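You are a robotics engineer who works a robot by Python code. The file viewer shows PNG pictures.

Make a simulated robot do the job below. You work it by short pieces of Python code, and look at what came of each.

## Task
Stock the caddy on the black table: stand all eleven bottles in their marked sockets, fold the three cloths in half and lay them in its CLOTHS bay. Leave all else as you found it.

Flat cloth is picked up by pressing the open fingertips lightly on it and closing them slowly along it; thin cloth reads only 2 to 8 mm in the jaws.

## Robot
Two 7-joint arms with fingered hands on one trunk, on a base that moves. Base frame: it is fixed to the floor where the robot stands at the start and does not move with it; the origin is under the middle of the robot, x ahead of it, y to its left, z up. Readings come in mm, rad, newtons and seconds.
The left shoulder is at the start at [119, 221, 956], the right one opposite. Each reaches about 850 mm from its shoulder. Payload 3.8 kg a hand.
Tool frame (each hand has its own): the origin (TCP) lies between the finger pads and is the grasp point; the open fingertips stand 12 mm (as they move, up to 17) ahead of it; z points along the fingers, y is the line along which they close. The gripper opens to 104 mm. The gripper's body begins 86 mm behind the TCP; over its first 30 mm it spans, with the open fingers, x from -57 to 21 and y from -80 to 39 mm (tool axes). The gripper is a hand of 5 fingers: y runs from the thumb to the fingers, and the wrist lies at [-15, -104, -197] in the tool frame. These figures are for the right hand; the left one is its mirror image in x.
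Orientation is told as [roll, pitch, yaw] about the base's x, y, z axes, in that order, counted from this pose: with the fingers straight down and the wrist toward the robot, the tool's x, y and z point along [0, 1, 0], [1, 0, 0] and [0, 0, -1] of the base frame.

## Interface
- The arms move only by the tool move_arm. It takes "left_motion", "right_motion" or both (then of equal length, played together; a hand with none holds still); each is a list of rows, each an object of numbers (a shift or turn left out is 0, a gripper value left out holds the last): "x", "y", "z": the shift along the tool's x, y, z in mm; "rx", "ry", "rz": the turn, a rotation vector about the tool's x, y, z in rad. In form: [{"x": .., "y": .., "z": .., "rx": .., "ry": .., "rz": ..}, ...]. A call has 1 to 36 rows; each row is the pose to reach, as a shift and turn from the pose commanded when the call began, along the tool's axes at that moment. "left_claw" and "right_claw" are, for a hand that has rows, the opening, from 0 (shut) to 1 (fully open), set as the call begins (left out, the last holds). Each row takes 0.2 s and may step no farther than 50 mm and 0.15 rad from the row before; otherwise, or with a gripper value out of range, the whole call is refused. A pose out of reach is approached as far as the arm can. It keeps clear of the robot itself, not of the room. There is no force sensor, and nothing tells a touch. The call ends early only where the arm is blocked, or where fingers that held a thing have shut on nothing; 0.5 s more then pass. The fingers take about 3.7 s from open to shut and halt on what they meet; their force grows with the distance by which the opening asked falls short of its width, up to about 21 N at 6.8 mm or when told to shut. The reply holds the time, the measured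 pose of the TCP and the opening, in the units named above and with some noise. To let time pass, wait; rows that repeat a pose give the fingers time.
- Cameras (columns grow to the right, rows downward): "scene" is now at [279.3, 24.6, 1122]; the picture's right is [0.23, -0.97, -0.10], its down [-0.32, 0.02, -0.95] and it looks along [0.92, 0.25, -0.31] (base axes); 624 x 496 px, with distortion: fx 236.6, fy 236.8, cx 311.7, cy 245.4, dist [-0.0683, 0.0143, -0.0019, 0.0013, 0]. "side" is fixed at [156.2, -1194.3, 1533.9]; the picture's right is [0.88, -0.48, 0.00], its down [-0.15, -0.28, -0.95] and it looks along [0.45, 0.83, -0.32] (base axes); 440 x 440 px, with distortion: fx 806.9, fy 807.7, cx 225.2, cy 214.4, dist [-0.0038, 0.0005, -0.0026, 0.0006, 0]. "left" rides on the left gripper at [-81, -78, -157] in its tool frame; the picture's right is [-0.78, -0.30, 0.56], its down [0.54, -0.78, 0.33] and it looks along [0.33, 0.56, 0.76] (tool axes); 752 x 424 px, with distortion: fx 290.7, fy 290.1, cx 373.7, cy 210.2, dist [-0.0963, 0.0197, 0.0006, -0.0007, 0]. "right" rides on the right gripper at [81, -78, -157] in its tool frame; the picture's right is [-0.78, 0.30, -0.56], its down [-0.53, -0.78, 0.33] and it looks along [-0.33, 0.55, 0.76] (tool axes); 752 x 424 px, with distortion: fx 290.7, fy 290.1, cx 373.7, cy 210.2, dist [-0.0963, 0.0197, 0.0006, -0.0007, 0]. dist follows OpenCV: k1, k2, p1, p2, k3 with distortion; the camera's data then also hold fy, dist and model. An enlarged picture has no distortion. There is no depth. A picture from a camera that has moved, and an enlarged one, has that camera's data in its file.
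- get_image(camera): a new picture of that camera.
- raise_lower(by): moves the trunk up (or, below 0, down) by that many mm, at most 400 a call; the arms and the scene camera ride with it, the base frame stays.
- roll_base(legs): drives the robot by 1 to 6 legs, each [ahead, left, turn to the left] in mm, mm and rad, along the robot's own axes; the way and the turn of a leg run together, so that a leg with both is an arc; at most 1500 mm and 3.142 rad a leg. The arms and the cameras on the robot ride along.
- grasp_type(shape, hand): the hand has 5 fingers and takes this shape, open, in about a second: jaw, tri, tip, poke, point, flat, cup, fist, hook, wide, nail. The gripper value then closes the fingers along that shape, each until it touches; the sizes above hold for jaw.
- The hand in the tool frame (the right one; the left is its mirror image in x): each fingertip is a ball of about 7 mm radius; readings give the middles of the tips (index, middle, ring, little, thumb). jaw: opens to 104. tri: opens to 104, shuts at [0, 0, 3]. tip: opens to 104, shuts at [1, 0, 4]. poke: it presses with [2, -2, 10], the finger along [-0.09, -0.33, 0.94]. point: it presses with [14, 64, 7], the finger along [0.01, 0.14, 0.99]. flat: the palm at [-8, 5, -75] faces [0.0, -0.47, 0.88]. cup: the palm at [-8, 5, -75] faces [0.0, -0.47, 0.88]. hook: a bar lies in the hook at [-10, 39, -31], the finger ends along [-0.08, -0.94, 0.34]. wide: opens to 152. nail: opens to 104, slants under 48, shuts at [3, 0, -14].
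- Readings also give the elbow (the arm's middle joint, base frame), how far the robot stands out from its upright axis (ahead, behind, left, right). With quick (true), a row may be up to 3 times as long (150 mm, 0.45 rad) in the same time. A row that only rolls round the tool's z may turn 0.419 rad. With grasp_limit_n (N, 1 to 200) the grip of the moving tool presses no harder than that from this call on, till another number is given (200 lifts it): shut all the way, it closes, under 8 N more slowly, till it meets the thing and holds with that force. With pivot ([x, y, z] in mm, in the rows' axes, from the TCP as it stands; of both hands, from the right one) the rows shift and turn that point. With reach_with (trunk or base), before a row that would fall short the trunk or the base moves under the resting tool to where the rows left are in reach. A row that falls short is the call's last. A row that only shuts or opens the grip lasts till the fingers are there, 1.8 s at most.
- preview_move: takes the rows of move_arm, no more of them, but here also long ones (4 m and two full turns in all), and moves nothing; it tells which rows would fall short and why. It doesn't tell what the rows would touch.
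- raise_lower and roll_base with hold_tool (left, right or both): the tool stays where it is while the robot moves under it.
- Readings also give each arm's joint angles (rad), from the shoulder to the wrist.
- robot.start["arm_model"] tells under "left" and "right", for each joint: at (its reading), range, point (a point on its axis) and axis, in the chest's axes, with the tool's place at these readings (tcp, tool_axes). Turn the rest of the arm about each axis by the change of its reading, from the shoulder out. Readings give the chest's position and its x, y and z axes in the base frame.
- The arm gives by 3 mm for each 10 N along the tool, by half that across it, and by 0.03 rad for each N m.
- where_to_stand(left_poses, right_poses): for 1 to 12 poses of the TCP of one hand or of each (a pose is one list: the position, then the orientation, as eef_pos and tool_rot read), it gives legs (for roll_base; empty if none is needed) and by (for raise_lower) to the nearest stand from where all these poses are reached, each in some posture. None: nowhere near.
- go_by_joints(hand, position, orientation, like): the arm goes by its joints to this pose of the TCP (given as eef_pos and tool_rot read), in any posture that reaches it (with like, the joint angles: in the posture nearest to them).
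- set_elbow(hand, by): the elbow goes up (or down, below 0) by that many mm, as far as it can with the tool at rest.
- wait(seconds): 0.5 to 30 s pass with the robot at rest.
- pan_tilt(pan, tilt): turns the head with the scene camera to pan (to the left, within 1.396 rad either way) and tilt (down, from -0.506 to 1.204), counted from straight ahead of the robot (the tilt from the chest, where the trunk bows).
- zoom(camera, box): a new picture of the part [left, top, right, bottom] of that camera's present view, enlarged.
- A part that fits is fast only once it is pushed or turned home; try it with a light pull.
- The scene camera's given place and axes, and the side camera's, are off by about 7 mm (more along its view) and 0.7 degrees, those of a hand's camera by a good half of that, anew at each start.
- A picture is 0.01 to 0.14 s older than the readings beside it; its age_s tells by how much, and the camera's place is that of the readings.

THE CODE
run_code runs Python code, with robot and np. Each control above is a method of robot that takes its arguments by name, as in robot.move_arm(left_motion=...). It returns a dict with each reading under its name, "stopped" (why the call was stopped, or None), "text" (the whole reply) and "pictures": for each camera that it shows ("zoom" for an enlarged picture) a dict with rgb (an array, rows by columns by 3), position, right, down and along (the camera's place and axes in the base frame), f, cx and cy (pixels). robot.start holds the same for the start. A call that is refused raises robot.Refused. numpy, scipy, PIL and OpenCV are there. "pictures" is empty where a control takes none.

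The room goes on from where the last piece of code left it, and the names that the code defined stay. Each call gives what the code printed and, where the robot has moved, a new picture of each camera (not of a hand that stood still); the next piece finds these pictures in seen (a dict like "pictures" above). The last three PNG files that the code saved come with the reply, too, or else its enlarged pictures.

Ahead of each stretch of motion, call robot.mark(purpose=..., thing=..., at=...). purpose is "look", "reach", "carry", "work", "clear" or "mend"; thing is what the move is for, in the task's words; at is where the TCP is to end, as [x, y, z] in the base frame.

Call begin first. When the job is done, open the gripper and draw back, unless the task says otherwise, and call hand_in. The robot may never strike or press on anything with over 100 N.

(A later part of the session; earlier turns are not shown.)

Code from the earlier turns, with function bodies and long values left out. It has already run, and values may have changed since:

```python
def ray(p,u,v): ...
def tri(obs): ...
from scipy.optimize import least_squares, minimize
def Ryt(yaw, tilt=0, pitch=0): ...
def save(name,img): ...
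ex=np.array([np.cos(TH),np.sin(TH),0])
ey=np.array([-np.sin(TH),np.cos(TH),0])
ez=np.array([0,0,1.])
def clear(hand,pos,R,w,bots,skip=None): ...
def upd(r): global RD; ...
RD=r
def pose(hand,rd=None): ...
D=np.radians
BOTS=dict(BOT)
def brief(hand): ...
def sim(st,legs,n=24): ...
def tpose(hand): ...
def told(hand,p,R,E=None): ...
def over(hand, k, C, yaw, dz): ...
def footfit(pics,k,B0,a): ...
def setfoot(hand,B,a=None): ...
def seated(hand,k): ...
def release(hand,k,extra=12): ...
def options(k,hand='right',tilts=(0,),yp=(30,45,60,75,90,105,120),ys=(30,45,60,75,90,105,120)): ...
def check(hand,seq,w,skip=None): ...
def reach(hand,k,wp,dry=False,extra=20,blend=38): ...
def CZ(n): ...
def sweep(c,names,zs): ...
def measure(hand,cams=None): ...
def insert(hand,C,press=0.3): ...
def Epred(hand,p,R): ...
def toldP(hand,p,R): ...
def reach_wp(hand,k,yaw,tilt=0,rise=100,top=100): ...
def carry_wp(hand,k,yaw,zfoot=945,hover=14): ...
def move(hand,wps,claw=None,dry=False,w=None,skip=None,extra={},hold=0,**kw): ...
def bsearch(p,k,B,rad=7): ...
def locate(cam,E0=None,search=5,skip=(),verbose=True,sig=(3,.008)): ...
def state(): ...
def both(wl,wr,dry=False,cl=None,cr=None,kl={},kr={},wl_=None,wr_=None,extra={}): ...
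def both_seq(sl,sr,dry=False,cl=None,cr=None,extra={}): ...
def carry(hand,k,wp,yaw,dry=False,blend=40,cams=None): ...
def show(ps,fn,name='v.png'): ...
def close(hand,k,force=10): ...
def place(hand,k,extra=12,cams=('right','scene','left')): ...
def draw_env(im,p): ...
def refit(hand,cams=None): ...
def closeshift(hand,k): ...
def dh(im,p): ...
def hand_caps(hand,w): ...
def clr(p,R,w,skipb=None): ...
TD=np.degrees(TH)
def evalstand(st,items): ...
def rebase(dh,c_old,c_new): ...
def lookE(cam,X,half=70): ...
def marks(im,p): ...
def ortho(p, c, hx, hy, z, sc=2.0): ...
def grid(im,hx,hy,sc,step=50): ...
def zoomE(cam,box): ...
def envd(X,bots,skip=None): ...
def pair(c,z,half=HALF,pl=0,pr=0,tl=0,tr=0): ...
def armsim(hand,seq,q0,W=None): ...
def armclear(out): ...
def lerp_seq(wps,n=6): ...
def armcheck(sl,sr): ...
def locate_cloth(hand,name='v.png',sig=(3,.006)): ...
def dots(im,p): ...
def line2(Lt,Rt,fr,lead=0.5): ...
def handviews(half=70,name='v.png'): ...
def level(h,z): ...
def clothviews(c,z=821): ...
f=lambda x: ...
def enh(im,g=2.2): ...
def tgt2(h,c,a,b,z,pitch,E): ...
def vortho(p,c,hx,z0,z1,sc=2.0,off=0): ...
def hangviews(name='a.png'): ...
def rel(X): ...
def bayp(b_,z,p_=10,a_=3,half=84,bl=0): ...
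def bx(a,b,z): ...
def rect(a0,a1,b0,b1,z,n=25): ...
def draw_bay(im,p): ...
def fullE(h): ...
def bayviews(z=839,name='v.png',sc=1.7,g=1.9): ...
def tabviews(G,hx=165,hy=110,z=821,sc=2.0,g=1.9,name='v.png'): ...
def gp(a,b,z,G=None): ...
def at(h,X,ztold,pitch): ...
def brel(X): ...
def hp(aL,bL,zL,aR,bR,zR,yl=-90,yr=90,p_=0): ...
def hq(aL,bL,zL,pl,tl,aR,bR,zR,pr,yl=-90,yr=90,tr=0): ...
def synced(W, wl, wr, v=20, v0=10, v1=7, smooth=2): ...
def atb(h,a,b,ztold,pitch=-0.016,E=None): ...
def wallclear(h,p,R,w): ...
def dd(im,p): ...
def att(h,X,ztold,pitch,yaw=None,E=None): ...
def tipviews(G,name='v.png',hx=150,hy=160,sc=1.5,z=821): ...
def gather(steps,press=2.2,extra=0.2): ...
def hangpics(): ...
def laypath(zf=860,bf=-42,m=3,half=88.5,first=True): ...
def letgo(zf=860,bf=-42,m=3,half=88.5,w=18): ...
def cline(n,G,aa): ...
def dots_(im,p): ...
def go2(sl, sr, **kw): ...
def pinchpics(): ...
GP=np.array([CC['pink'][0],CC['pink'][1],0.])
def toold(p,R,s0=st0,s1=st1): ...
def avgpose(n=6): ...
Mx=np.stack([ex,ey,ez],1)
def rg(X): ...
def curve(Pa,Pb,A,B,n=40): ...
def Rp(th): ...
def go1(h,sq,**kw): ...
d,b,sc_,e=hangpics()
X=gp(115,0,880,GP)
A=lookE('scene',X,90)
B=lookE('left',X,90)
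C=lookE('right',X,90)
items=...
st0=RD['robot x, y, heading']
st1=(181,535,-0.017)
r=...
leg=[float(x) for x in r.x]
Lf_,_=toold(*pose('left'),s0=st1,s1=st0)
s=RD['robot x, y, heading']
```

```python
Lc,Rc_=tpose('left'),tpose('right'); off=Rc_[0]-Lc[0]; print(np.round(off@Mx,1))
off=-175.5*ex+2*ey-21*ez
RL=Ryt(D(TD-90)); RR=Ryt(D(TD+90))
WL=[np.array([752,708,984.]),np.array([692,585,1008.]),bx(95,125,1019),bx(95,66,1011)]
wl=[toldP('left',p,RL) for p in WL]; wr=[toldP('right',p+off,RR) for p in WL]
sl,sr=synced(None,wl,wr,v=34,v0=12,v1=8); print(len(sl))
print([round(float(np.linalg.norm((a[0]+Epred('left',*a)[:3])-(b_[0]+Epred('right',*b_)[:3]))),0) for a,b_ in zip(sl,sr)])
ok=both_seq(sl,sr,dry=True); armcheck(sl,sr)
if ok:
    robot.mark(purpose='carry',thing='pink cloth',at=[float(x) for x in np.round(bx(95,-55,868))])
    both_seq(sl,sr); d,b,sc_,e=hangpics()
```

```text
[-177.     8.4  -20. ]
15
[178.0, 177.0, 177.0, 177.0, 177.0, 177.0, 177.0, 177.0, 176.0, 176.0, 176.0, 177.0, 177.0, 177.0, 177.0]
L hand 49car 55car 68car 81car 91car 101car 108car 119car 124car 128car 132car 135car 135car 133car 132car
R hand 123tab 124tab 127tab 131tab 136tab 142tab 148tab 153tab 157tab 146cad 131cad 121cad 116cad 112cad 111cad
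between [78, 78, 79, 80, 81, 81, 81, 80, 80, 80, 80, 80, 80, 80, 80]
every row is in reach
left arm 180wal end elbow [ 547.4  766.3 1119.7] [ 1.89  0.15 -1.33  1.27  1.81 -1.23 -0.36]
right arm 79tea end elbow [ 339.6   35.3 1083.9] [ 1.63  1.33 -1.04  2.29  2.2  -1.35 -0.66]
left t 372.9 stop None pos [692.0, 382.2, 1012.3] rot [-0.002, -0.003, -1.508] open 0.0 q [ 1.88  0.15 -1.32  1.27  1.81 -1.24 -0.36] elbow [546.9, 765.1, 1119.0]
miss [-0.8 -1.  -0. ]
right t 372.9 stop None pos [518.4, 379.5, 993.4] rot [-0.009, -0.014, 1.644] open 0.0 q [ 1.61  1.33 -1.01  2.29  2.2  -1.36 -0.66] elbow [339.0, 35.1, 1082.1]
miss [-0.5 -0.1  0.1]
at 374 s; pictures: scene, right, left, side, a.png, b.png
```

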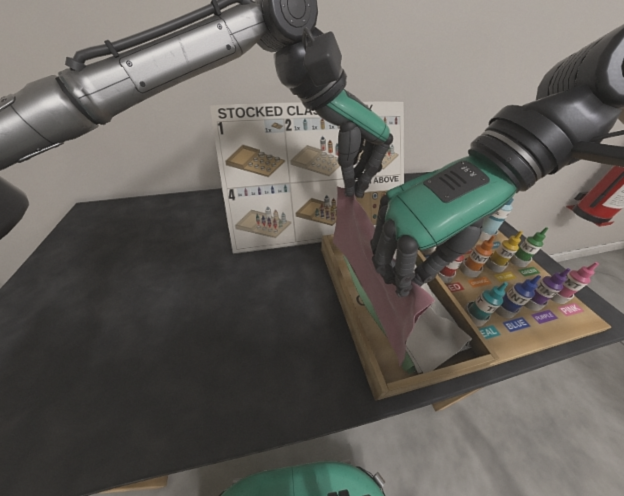

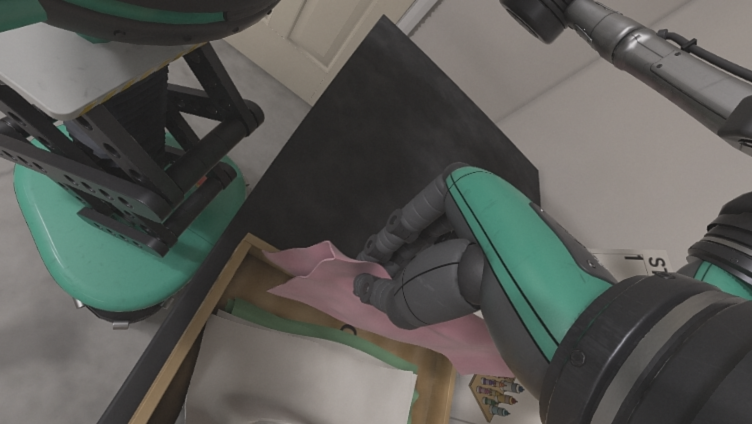

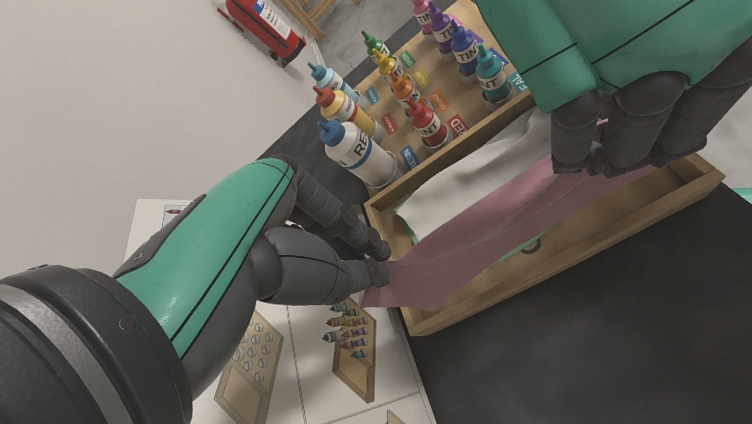

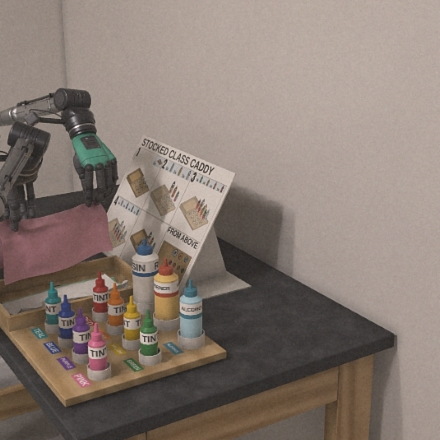

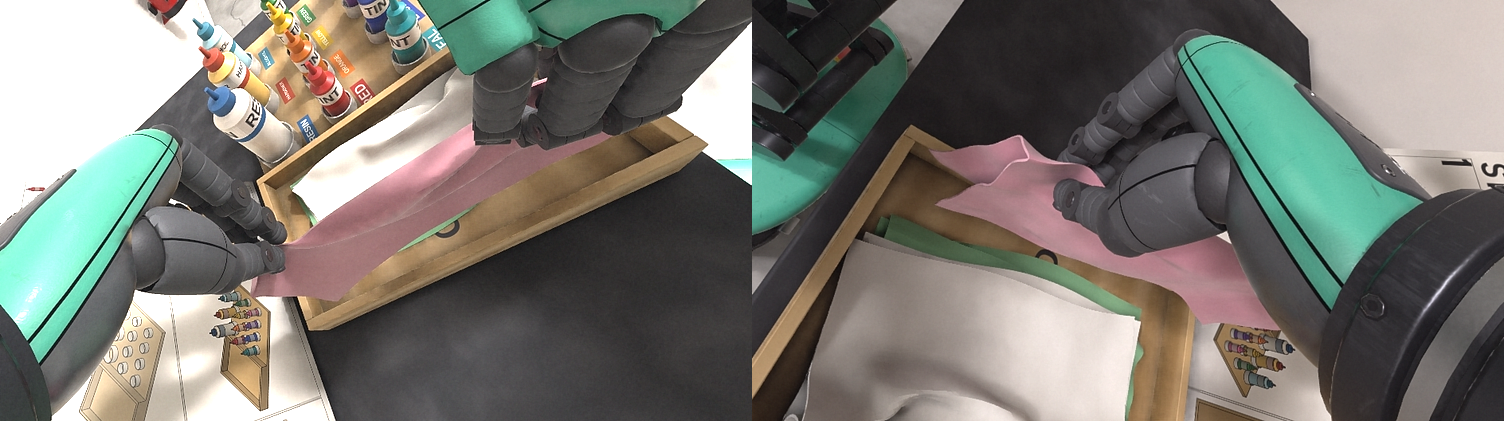

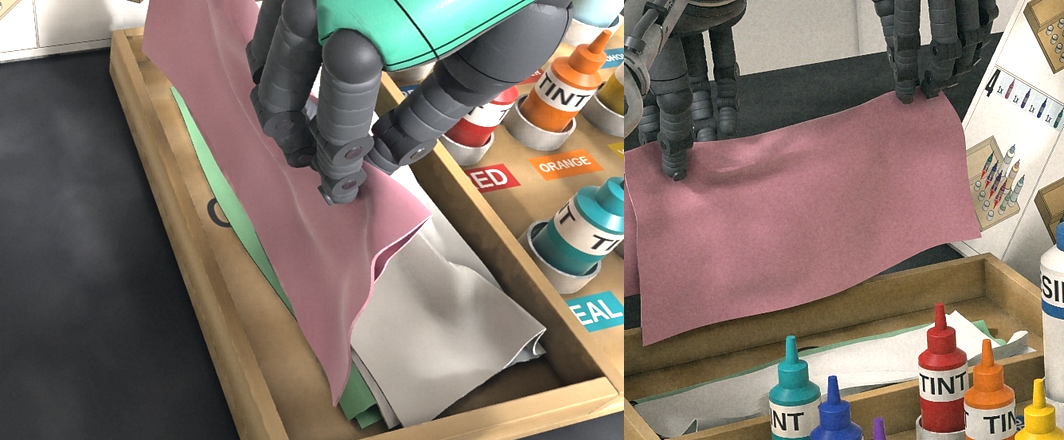

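```python
def rb(X): return np.round(brel(X),1)
for nm,os_ in [('near+',[(sc_,335,406),(b,179,151)]),('near-',[(b,184,203),(e,19,346)]),('apex',[(sc_,431,215),(b,275,161)]),('far-',[(b,449,324),(e,357,238)]),('far+',[(sc_,143,53),(d,337,301)]),('white near top',[(sc_,412,430),(b,103,238)]),('green near',[(sc_,349,420),(b,137,215)]),('white far',[(b,388,319),(e,333,311)])]:
    X,er=tri(os_); print(nm,rb(X),er)
print(rb(tpose('left')[0]),rb(tpose('right')[0]))
pl_,pc,pr_=bayviews(z=843)
```

```text
near+ [-136.9   73.1  900. ] [0.3, 0.3]
near- [-112.2   53.1  869.8] [0.5, 0.5]
apex [-111.4   54.7 1002.5] [0.2, 0.2]
far- [131.6  53.4 893.9] [1.8, 1.8]
far+ [115.   83.3 878.9] [0.5, 0.5]
white near top [-143.6   17.2  849.1] [0.7, 0.7]
green near [-130.7   39.8  836.7] [1.3, 1.3]
white far [106.7  45.3 846.6] [2.1, 2.1]
[  94.2   65.1 1011. ] [-80.9  67.9 990.1]
at 374 s; pictures: v.png
```

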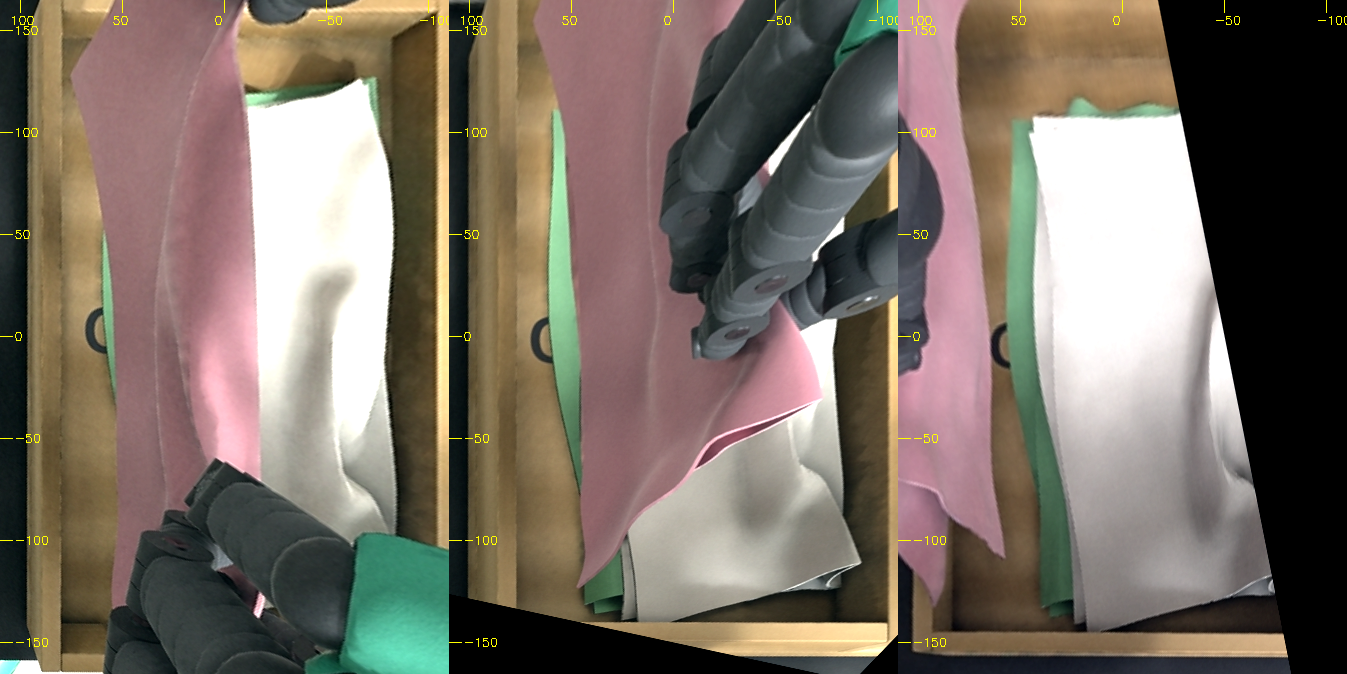

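```python
def plan(WL_,WR_,**kw):
    # lists of (ex,ey,z,pitch,tilt), true bay coordinates
    wl=[told('left',bx(*w[:3]),Ryt(D(TD-90),D(w[4]),D(w[3]))) for w in WL_]; wr=[told('right',bx(*w[:3]),Ryt(D(TD+90),D(w[4]),D(w[3]))) for w in WR_]
    return synced(None,wl,wr,**kw)
sl,sr=plan([(95.5,66,980,0,0),(95.5,63,960,0,0)],[(-79.5,67,961,0,0),(-79.5,48,934,0,0)],v=13,v0=10,v1=6); print(len(sl))
robot.mark(purpose='carry',thing='pink cloth',at=[float(x) for x in np.round(bx(95,-55,868))])
both_seq(sl,sr)
def nearpics():
    X=bx(-120,35,870); A=lookE('scene',X,75); B=lookE('right',X,85); C=lookE('side',bx(0,30,880),150); Dl=lookE('left',bx(110,50,860),85)
    save('a.png',np.hstack([enh(A['rgb'],1.6)[:440],enh(C['rgb'],1.6)])); save('b.png',np.hstack([enh(B['rgb'],1.6)[:415],enh(Dl['rgb'],1.6)[:415]])); return A,B,C,Dl
A,B,C,Dl=nearpics()
```

```text
6
left t 375.4 stop None pos [694.3, 380.7, 961.2] rot [-0.002, -0.003, -1.499] open 0.0 q [ 1.8   0.17 -1.36  1.32  1.74 -1.16 -0.35] elbow [549.1, 771.0, 1092.0]
miss [ 0.8  0.5 -0.1]
right t 375.4 stop None pos [520.6, 359.3, 937.3] rot [0.0, -0.009, 1.639] open 0.0 q [ 1.48  1.43 -1.07  2.32  2.13 -1.27 -0.8 ] elbow [311.9, 26.9, 1076.1]
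miss [-0.4 -0.4 -0. ]
at 375 s; pictures: scene, right, left, side, a.png, b.png
```

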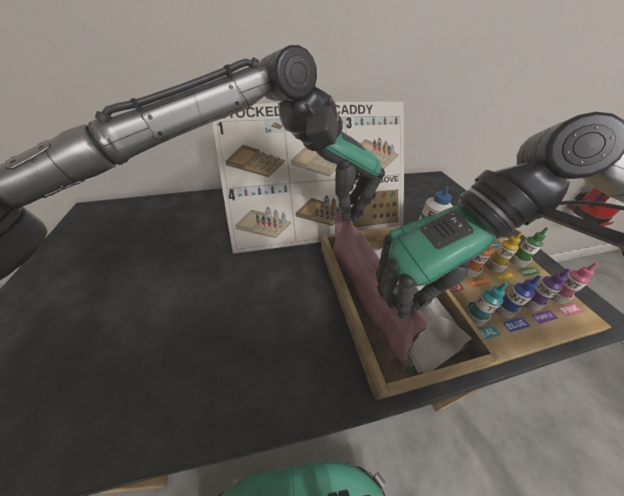

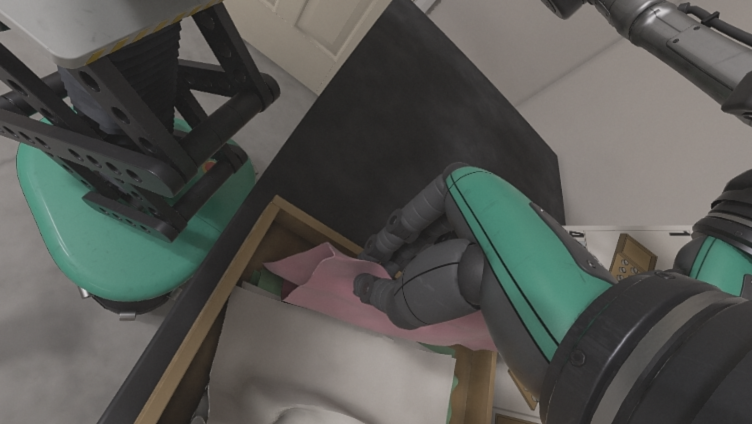

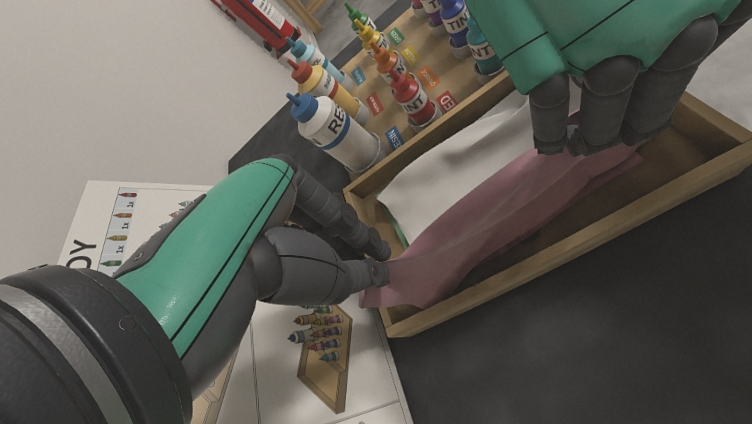

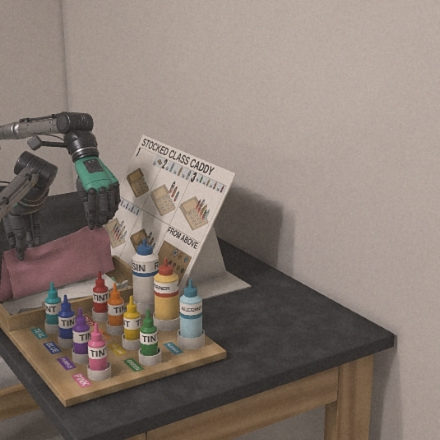

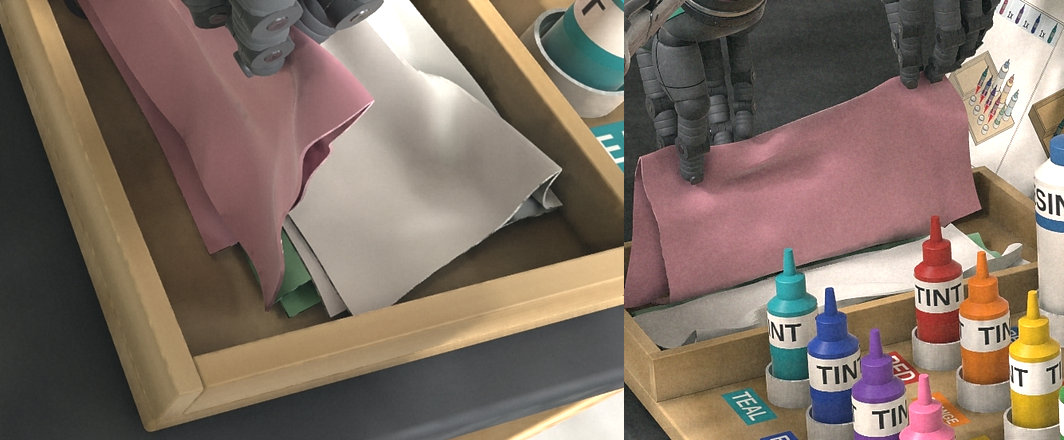

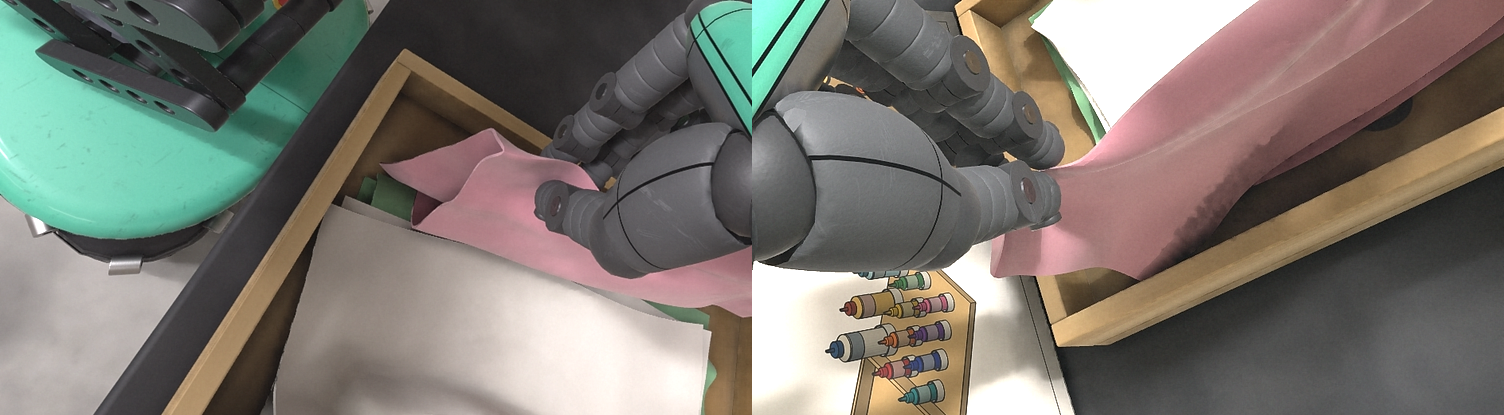

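```python
def onz(p,u,v,z):
    o,d_=ray(p,u,v); return o+d_*(z-o[2])/d_[2]
print('near-',rb(onz(A,211,252,838.5)),'edge',rb(onz(A,178,190,838.5)),rb(onz(A,130,100,838.5)))
print('near+',rb(tri([(A,268,311),(B,381,163)])[0]))
print('heel',rb(onz(B,412,225,845)), 'far+',rb(onz(Dl,1141-752,279,838.5)),'far-',rb(onz(C,980-624,209,843)))
pl_,pc,pr_=bayviews(z=839)
```

```text
near- [-109.3   53.3  838.5] edge [-86.2  55.2 838.5] [-48.5  58.3 838.5]
near+ [-132.3   45.   843.1]
heel [-104.4   24.4  845. ] far+ [122.8  77.6 838.5] far- [141.5  70.9 843. ]
at 375 s; pictures: v.png
```

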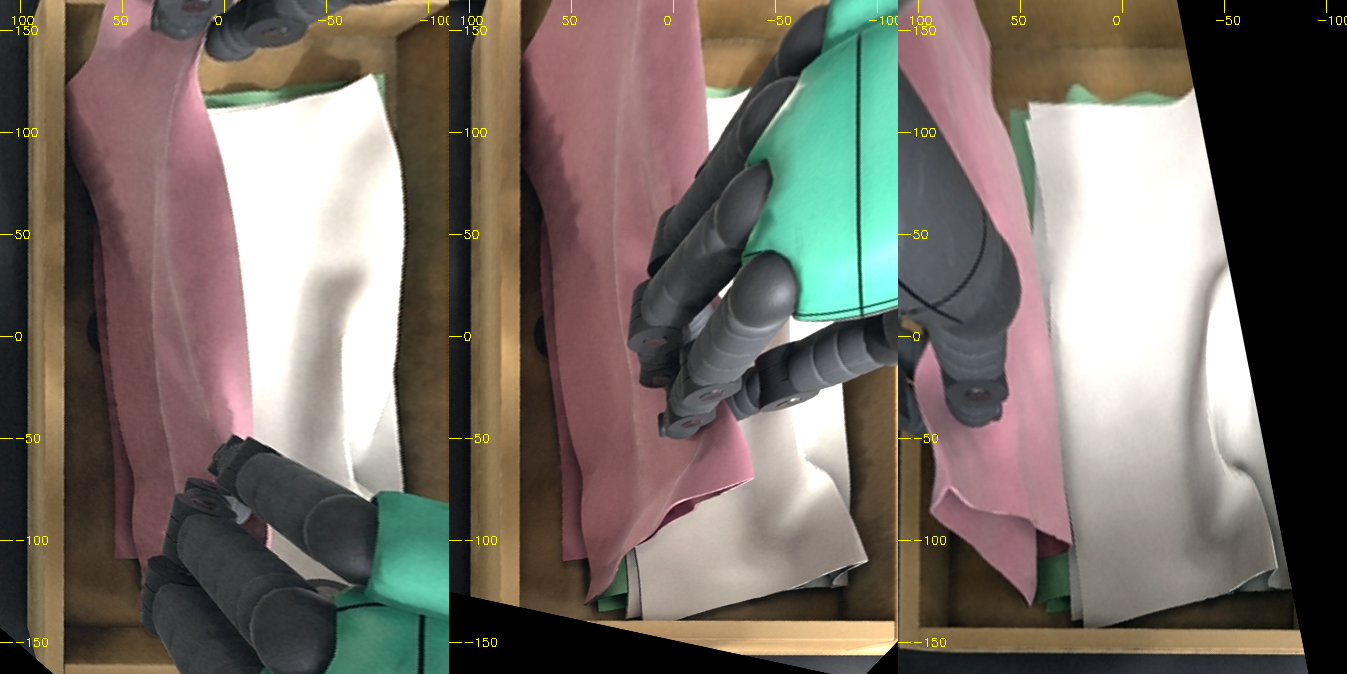

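```python
sl,sr=plan([(95.5,64,962,0,0),(95.5,65,961,0,0)],[(-79,60,937,0,0),(-78.5,70,935,0,0)],v=9,v0=7,v1=5); print(len(sl))
robot.mark(purpose='work',thing='pink cloth',at=[float(x) for x in np.round(bx(-78.5,70,935))])
both_seq(sl,sr); A,B,C,Dl=nearpics(); pl_,pc,pr_=bayviews(z=839)
```

```text
3
left t 376.5 stop None pos [693.4, 382.4, 962.9] rot [-0.002, -0.005, -1.508] open 0.0 q [ 1.8   0.17 -1.35  1.33  1.74 -1.17 -0.36] elbow [549.0, 771.8, 1092.1]
miss [-0.1 -0.2  0.4]
right t 376.5 stop None pos [520.9, 382.6, 938.7] rot [-0.002, -0.016, 1.641] open 0.0 q [ 1.48  1.36 -1.07  2.33  2.09 -1.25 -0.72] elbow [331.0, 32.8, 1069.9]
miss [0.2 0.9 0.4]
at 377 s; pictures: scene, right, side, a.png, b.png, v.png
```

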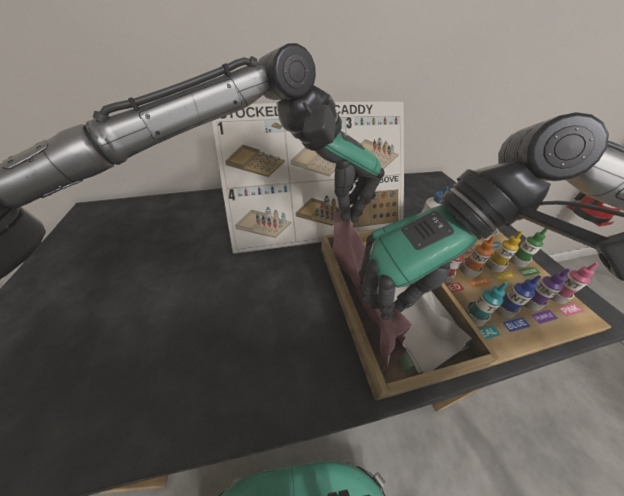

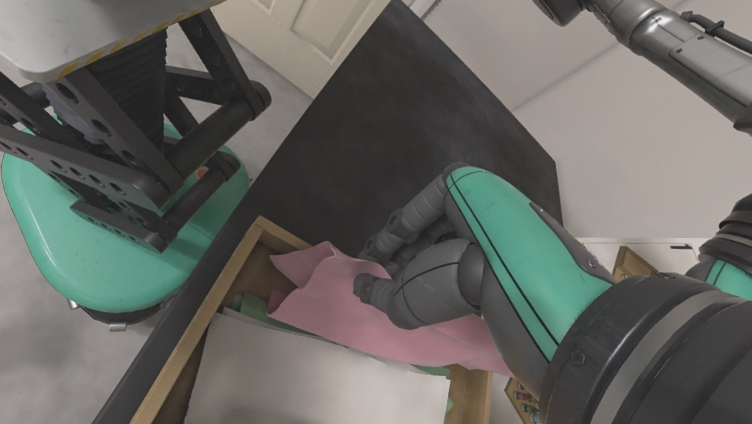

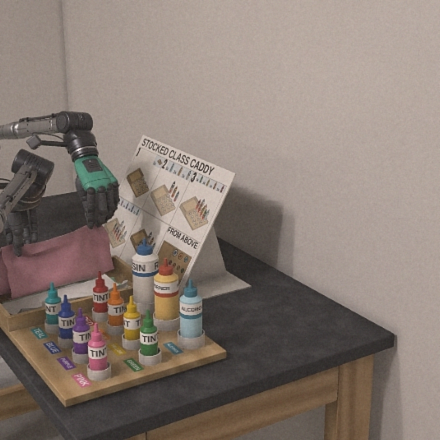

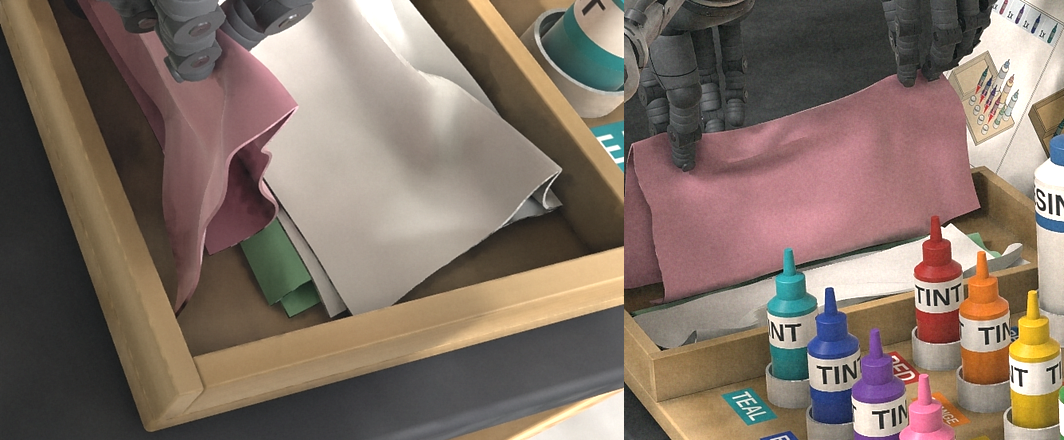

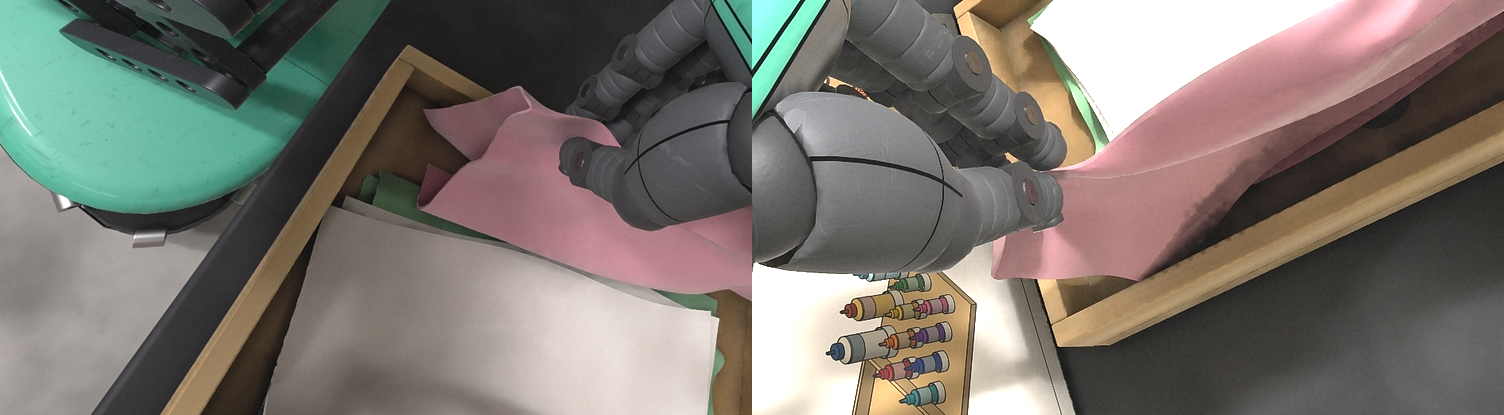

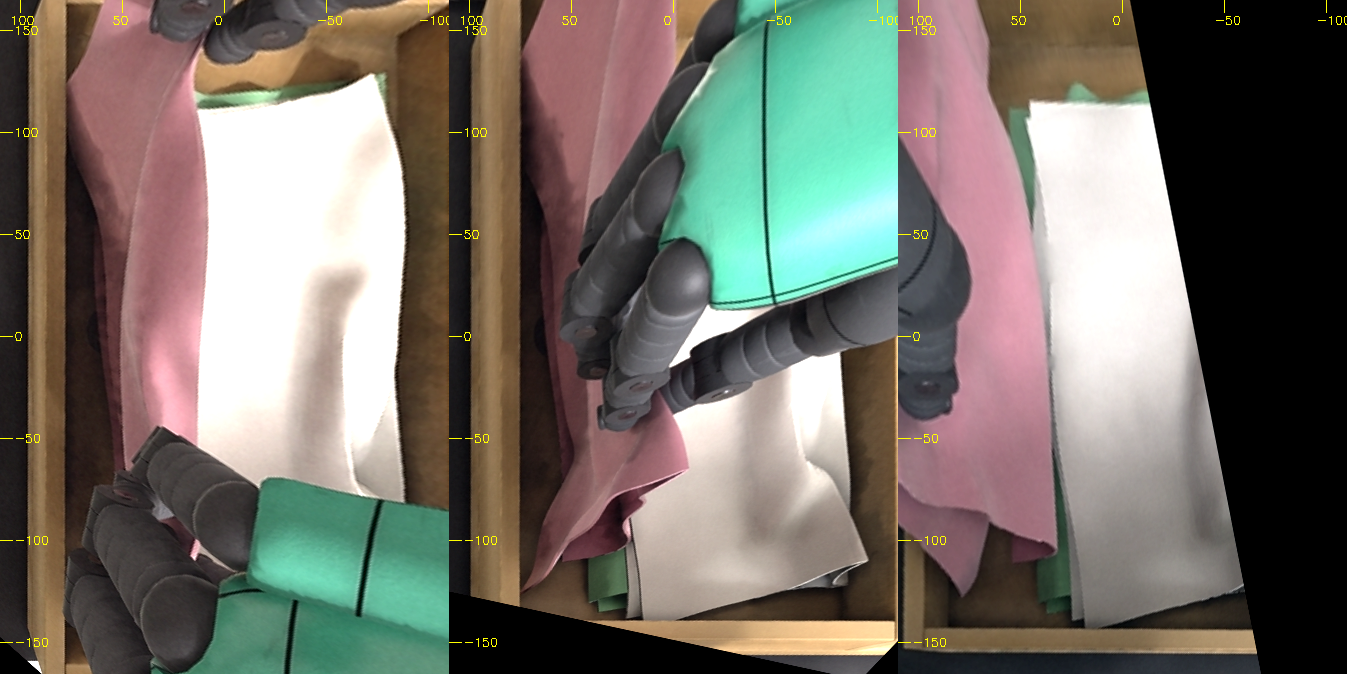

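```python
print('near+',rb(tri([(A,176,318),(B,424,109)])[0]),'near-',rb(tri([(A,208,253),(B,428,164)])[0]))
for w in [(107,-52,873,10,12),(107,-52,873,5,12),(107,-52,873,0,12),(107,-52,876,5,15),(104,-52,873,5,10),(107,-60,875,8,14),(100,-52,873,5,8)]:
    p,R=bx(*w[:3]),Ryt(D(TD-90),D(w[4]),D(w[3])); print('L',w,clear('left',p,R,5,BOTS),wallclear('left',p,R,5),'open22',clear('left',p+ez*5,R,22,BOTS))
for w in [(-67,-15,872,0,0),(-67,-15,872,10,0),(-67,-30,872,0,0),(-67,-30,872,10,0),(-67,-30,872,-10,0),(-67,-55,872,-10,0),(-67,-55,872,0,0)]:
    p,R=bx(*w[:3]),Ryt(D(TD+90),D(w[4]),D(w[3])); print('R',w,clear('right',p,R,5,BOTS),wallclear('right',p,R,5),'open22',clear('right',p+ez*5,R,22,BOTS))
```

```text
near+ [-127.6   77.2  843.7] near- [-109.9   54.2  837.8]
L (107, -52, 873, 10, 12) (10.9, 'caddy') 10.9 open22 (9.4, 'caddy')
L (107, -52, 873, 5, 12) (8.2, 'resin') 10.3 open22 (8.7, 'caddy')
L (107, -52, 873, 0, 12) (2.0, 'resin') 9.6 open22 (2.2, 'resin')
L (107, -52, 876, 5, 15) (8.5, 'resin') 13.7 open22 (9.5, 'resin')
L (104, -52, 873, 5, 10) (8.2, 'resin') 11.8 open22 (8.8, 'resin')
L (107, -60, 875, 8, 14) (4.6, 'resin') 7.6 open22 (3.3, 'resin')
L (100, -52, 873, 5, 8) (8.1, 'resin') 13.2 open22 (8.6, 'resin')
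R (-67, -15, 872, 0, 0) (23.5, 'caddy') 49.1 open22 (28.5, 'caddy')
R (-67, -15, 872, 10, 0) (21.9, 'caddy') 45.1 open22 (25.4, 'caddy')
R (-67, -30, 872, 0, 0) (23.5, 'caddy') 35.0 open22 (28.5, 'caddy')
R (-67, -30, 872, 10, 0) (20.4, 'teal') 32.0 open22 (24.7, 'teal')
R (-67, -30, 872, -10, 0) (21.9, 'caddy') 36.4 open22 (25.4, 'caddy')
R (-67, -55, 872, -10, 0) (11.6, 'caddy') 11.6 open22 (6.9, 'caddy')
R (-67, -55, 872, 0, 0) (11.6, 'caddy') 11.6 open22 (5.2, 'caddy')
at 377 s; pictures: none, as the robot has not moved
```

```python
sl,sr=plan([(96,53,955,1,1),(98,31,937,3,3),(101,2,911,6,6)],[(-78,66,927,0,0),(-76,53,913,0,0),(-73,28,895,0,0)],v=13,v0=8,v1=8); print(len(sl))
robot.mark(purpose='carry',thing='pink cloth',at=[float(x) for x in np.round(bx(106,-52,874))])
both_seq(sl,sr); A,B,C,Dl=nearpics(); pl_,pc,pr_=bayviews(z=840)
```

```text
7
left t 378.8 stop None pos [702.7, 320.2, 912.1] rot [0.096, -0.11, -1.513] open 0.0 q [ 1.71  0.06 -1.43  1.27  1.62 -0.94 -0.38] elbow [547.9, 740.1, 1065.0]
miss [-0.3  0.2 -0.3]
right t 378.8 stop None pos [528.4, 338.9, 898.0] rot [-0.009, -0.009, 1.639] open 0.0 q [ 1.38  1.49 -1.11  2.29  2.09 -1.21 -0.94] elbow [295.0, 23.7, 1074.9]
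miss [ 0.1 -1.3 -0.3]
at 379 s; pictures: scene, right, left, side, a.png, b.png, v.png
```

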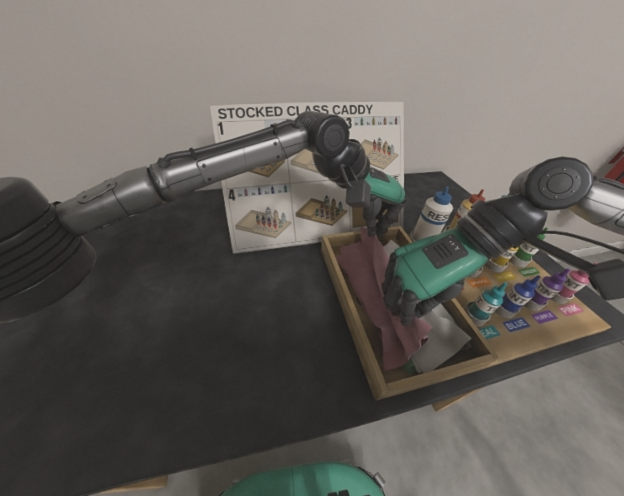

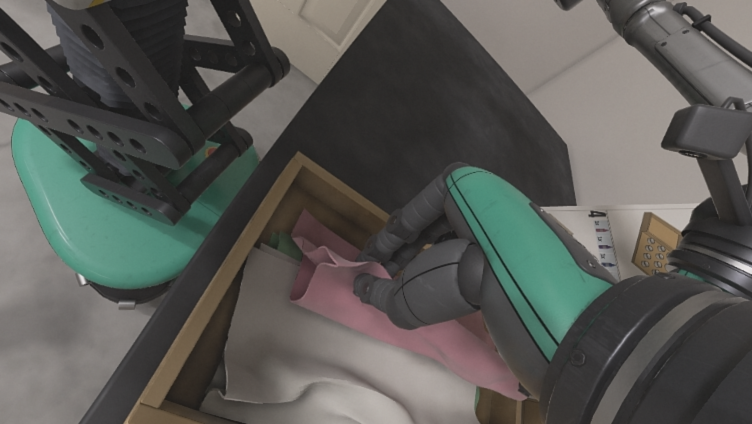

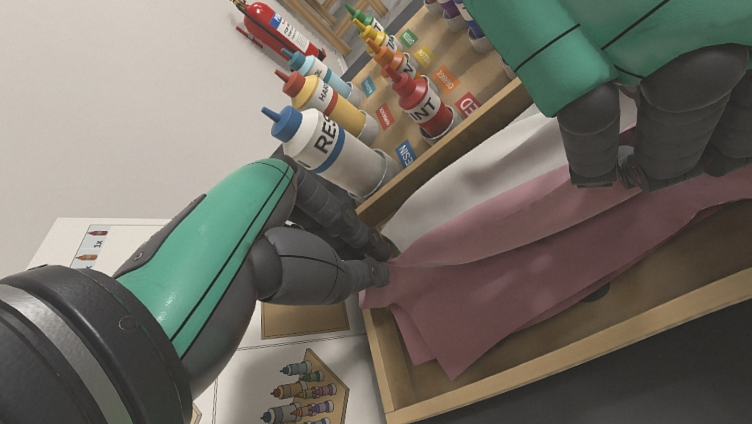

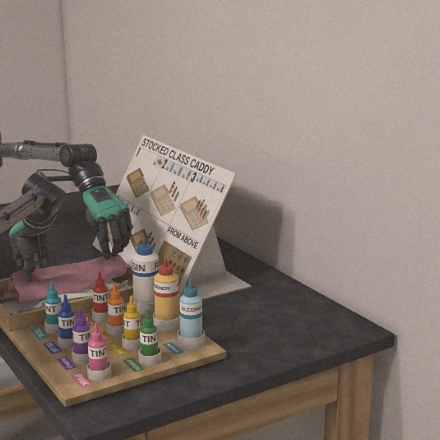

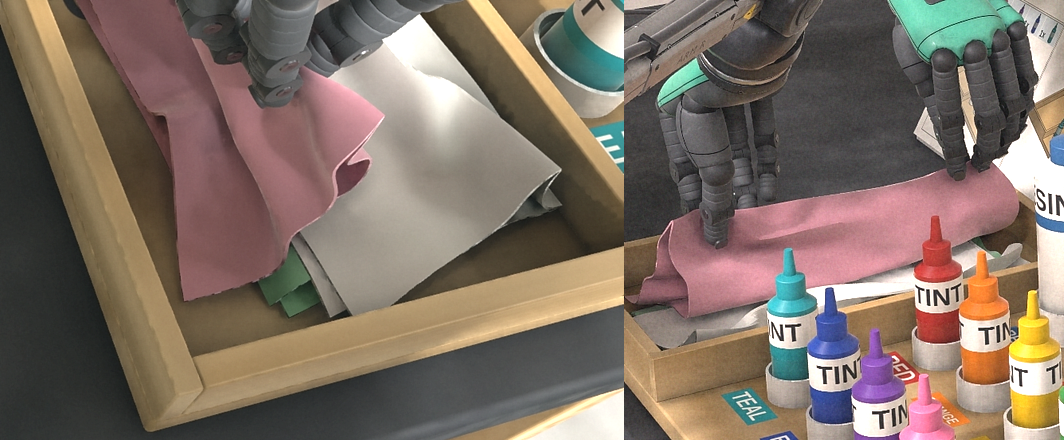

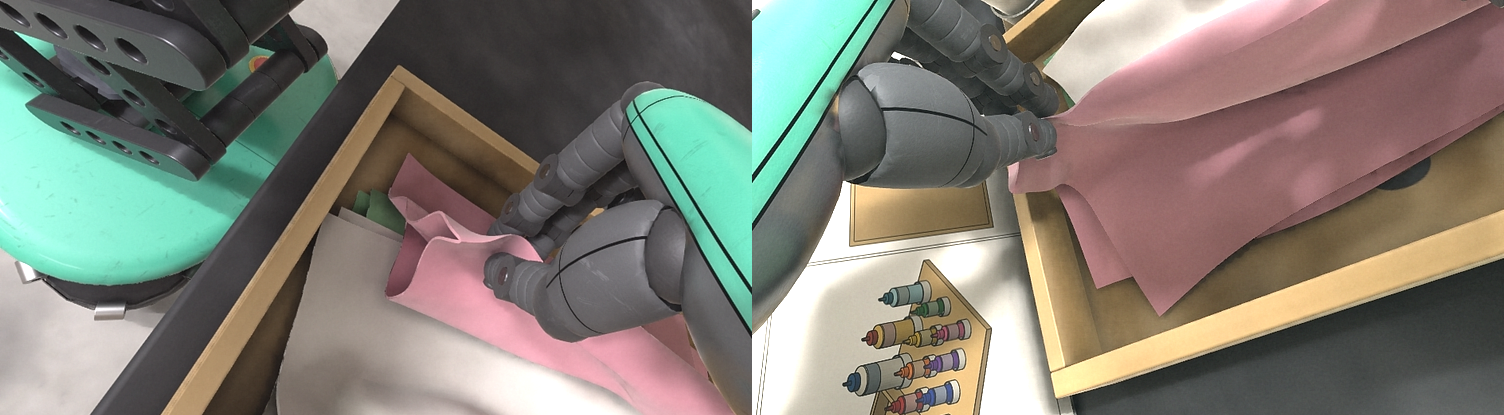

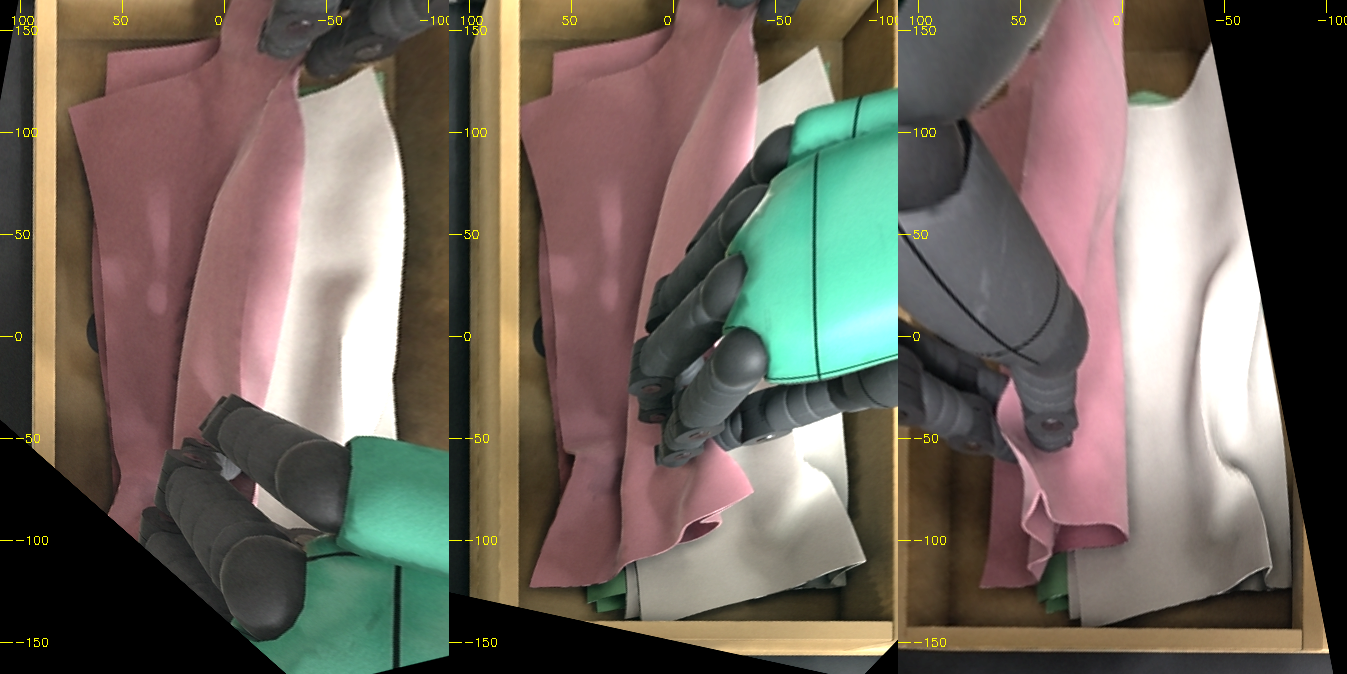

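```python
sl,sr=plan([(104,-28,889,8,9),(106.5,-54,875,10,11)],[(-70,4,881,0,0),(-67.5,-17,872,0,0)],v=13,v0=9,v1=6); print(len(sl))
print(check('left',sl,5)); print(check('right',sr,5))
robot.mark(purpose='carry',thing='pink cloth',at=[float(x) for x in np.round(bx(106.5,-54,875))])
both_seq(sl,sr)
def nearpics():
    X=bx(-115,0,860); A=lookE('scene',X,80); B=lookE('right',X,95); C=lookE('side',bx(0,0,870),150); Dl=lookE('left',bx(110,10,855),95)
    save('a.png',np.hstack([enh(A['rgb'],1.6)[:440],enh(C['rgb'],1.6)])); save('b.png',np.hstack([enh(B['rgb'],1.6)[:415],enh(Dl['rgb'],1.6)[:415]])); return A,B,C,Dl
A,B,C,Dl=nearpics(); pl_,pc,pr_=bayviews(z=840)
```

```text
6
hand 37cad 31cad 24cad 19cad 14cad 12cad
hand 42cad 37cad 33cad 29cad 25cad 23cad
left t 380.4 stop None pos [711.7, 264.8, 876.6] rot [0.19, -0.176, -1.536] open 0.0 q [ 1.65 -0.08 -1.48  1.12  1.53 -0.77 -0.43] elbow [541.0, 698.0, 1047.0]
miss [-0.5 -0.1  0. ]
right t 380.4 stop None pos [537.8, 295.9, 875.4] rot [0.0, -0.01, 1.646] open 0.0 q [ 1.32  1.55 -1.14  2.2   2.13 -1.23 -1.13] elbow [277.8, 22.1, 1079.9]
miss [ 0.2  0.3 -0. ]
at 380 s; pictures: scene, right, left, side, a.png, b.png, v.png
```

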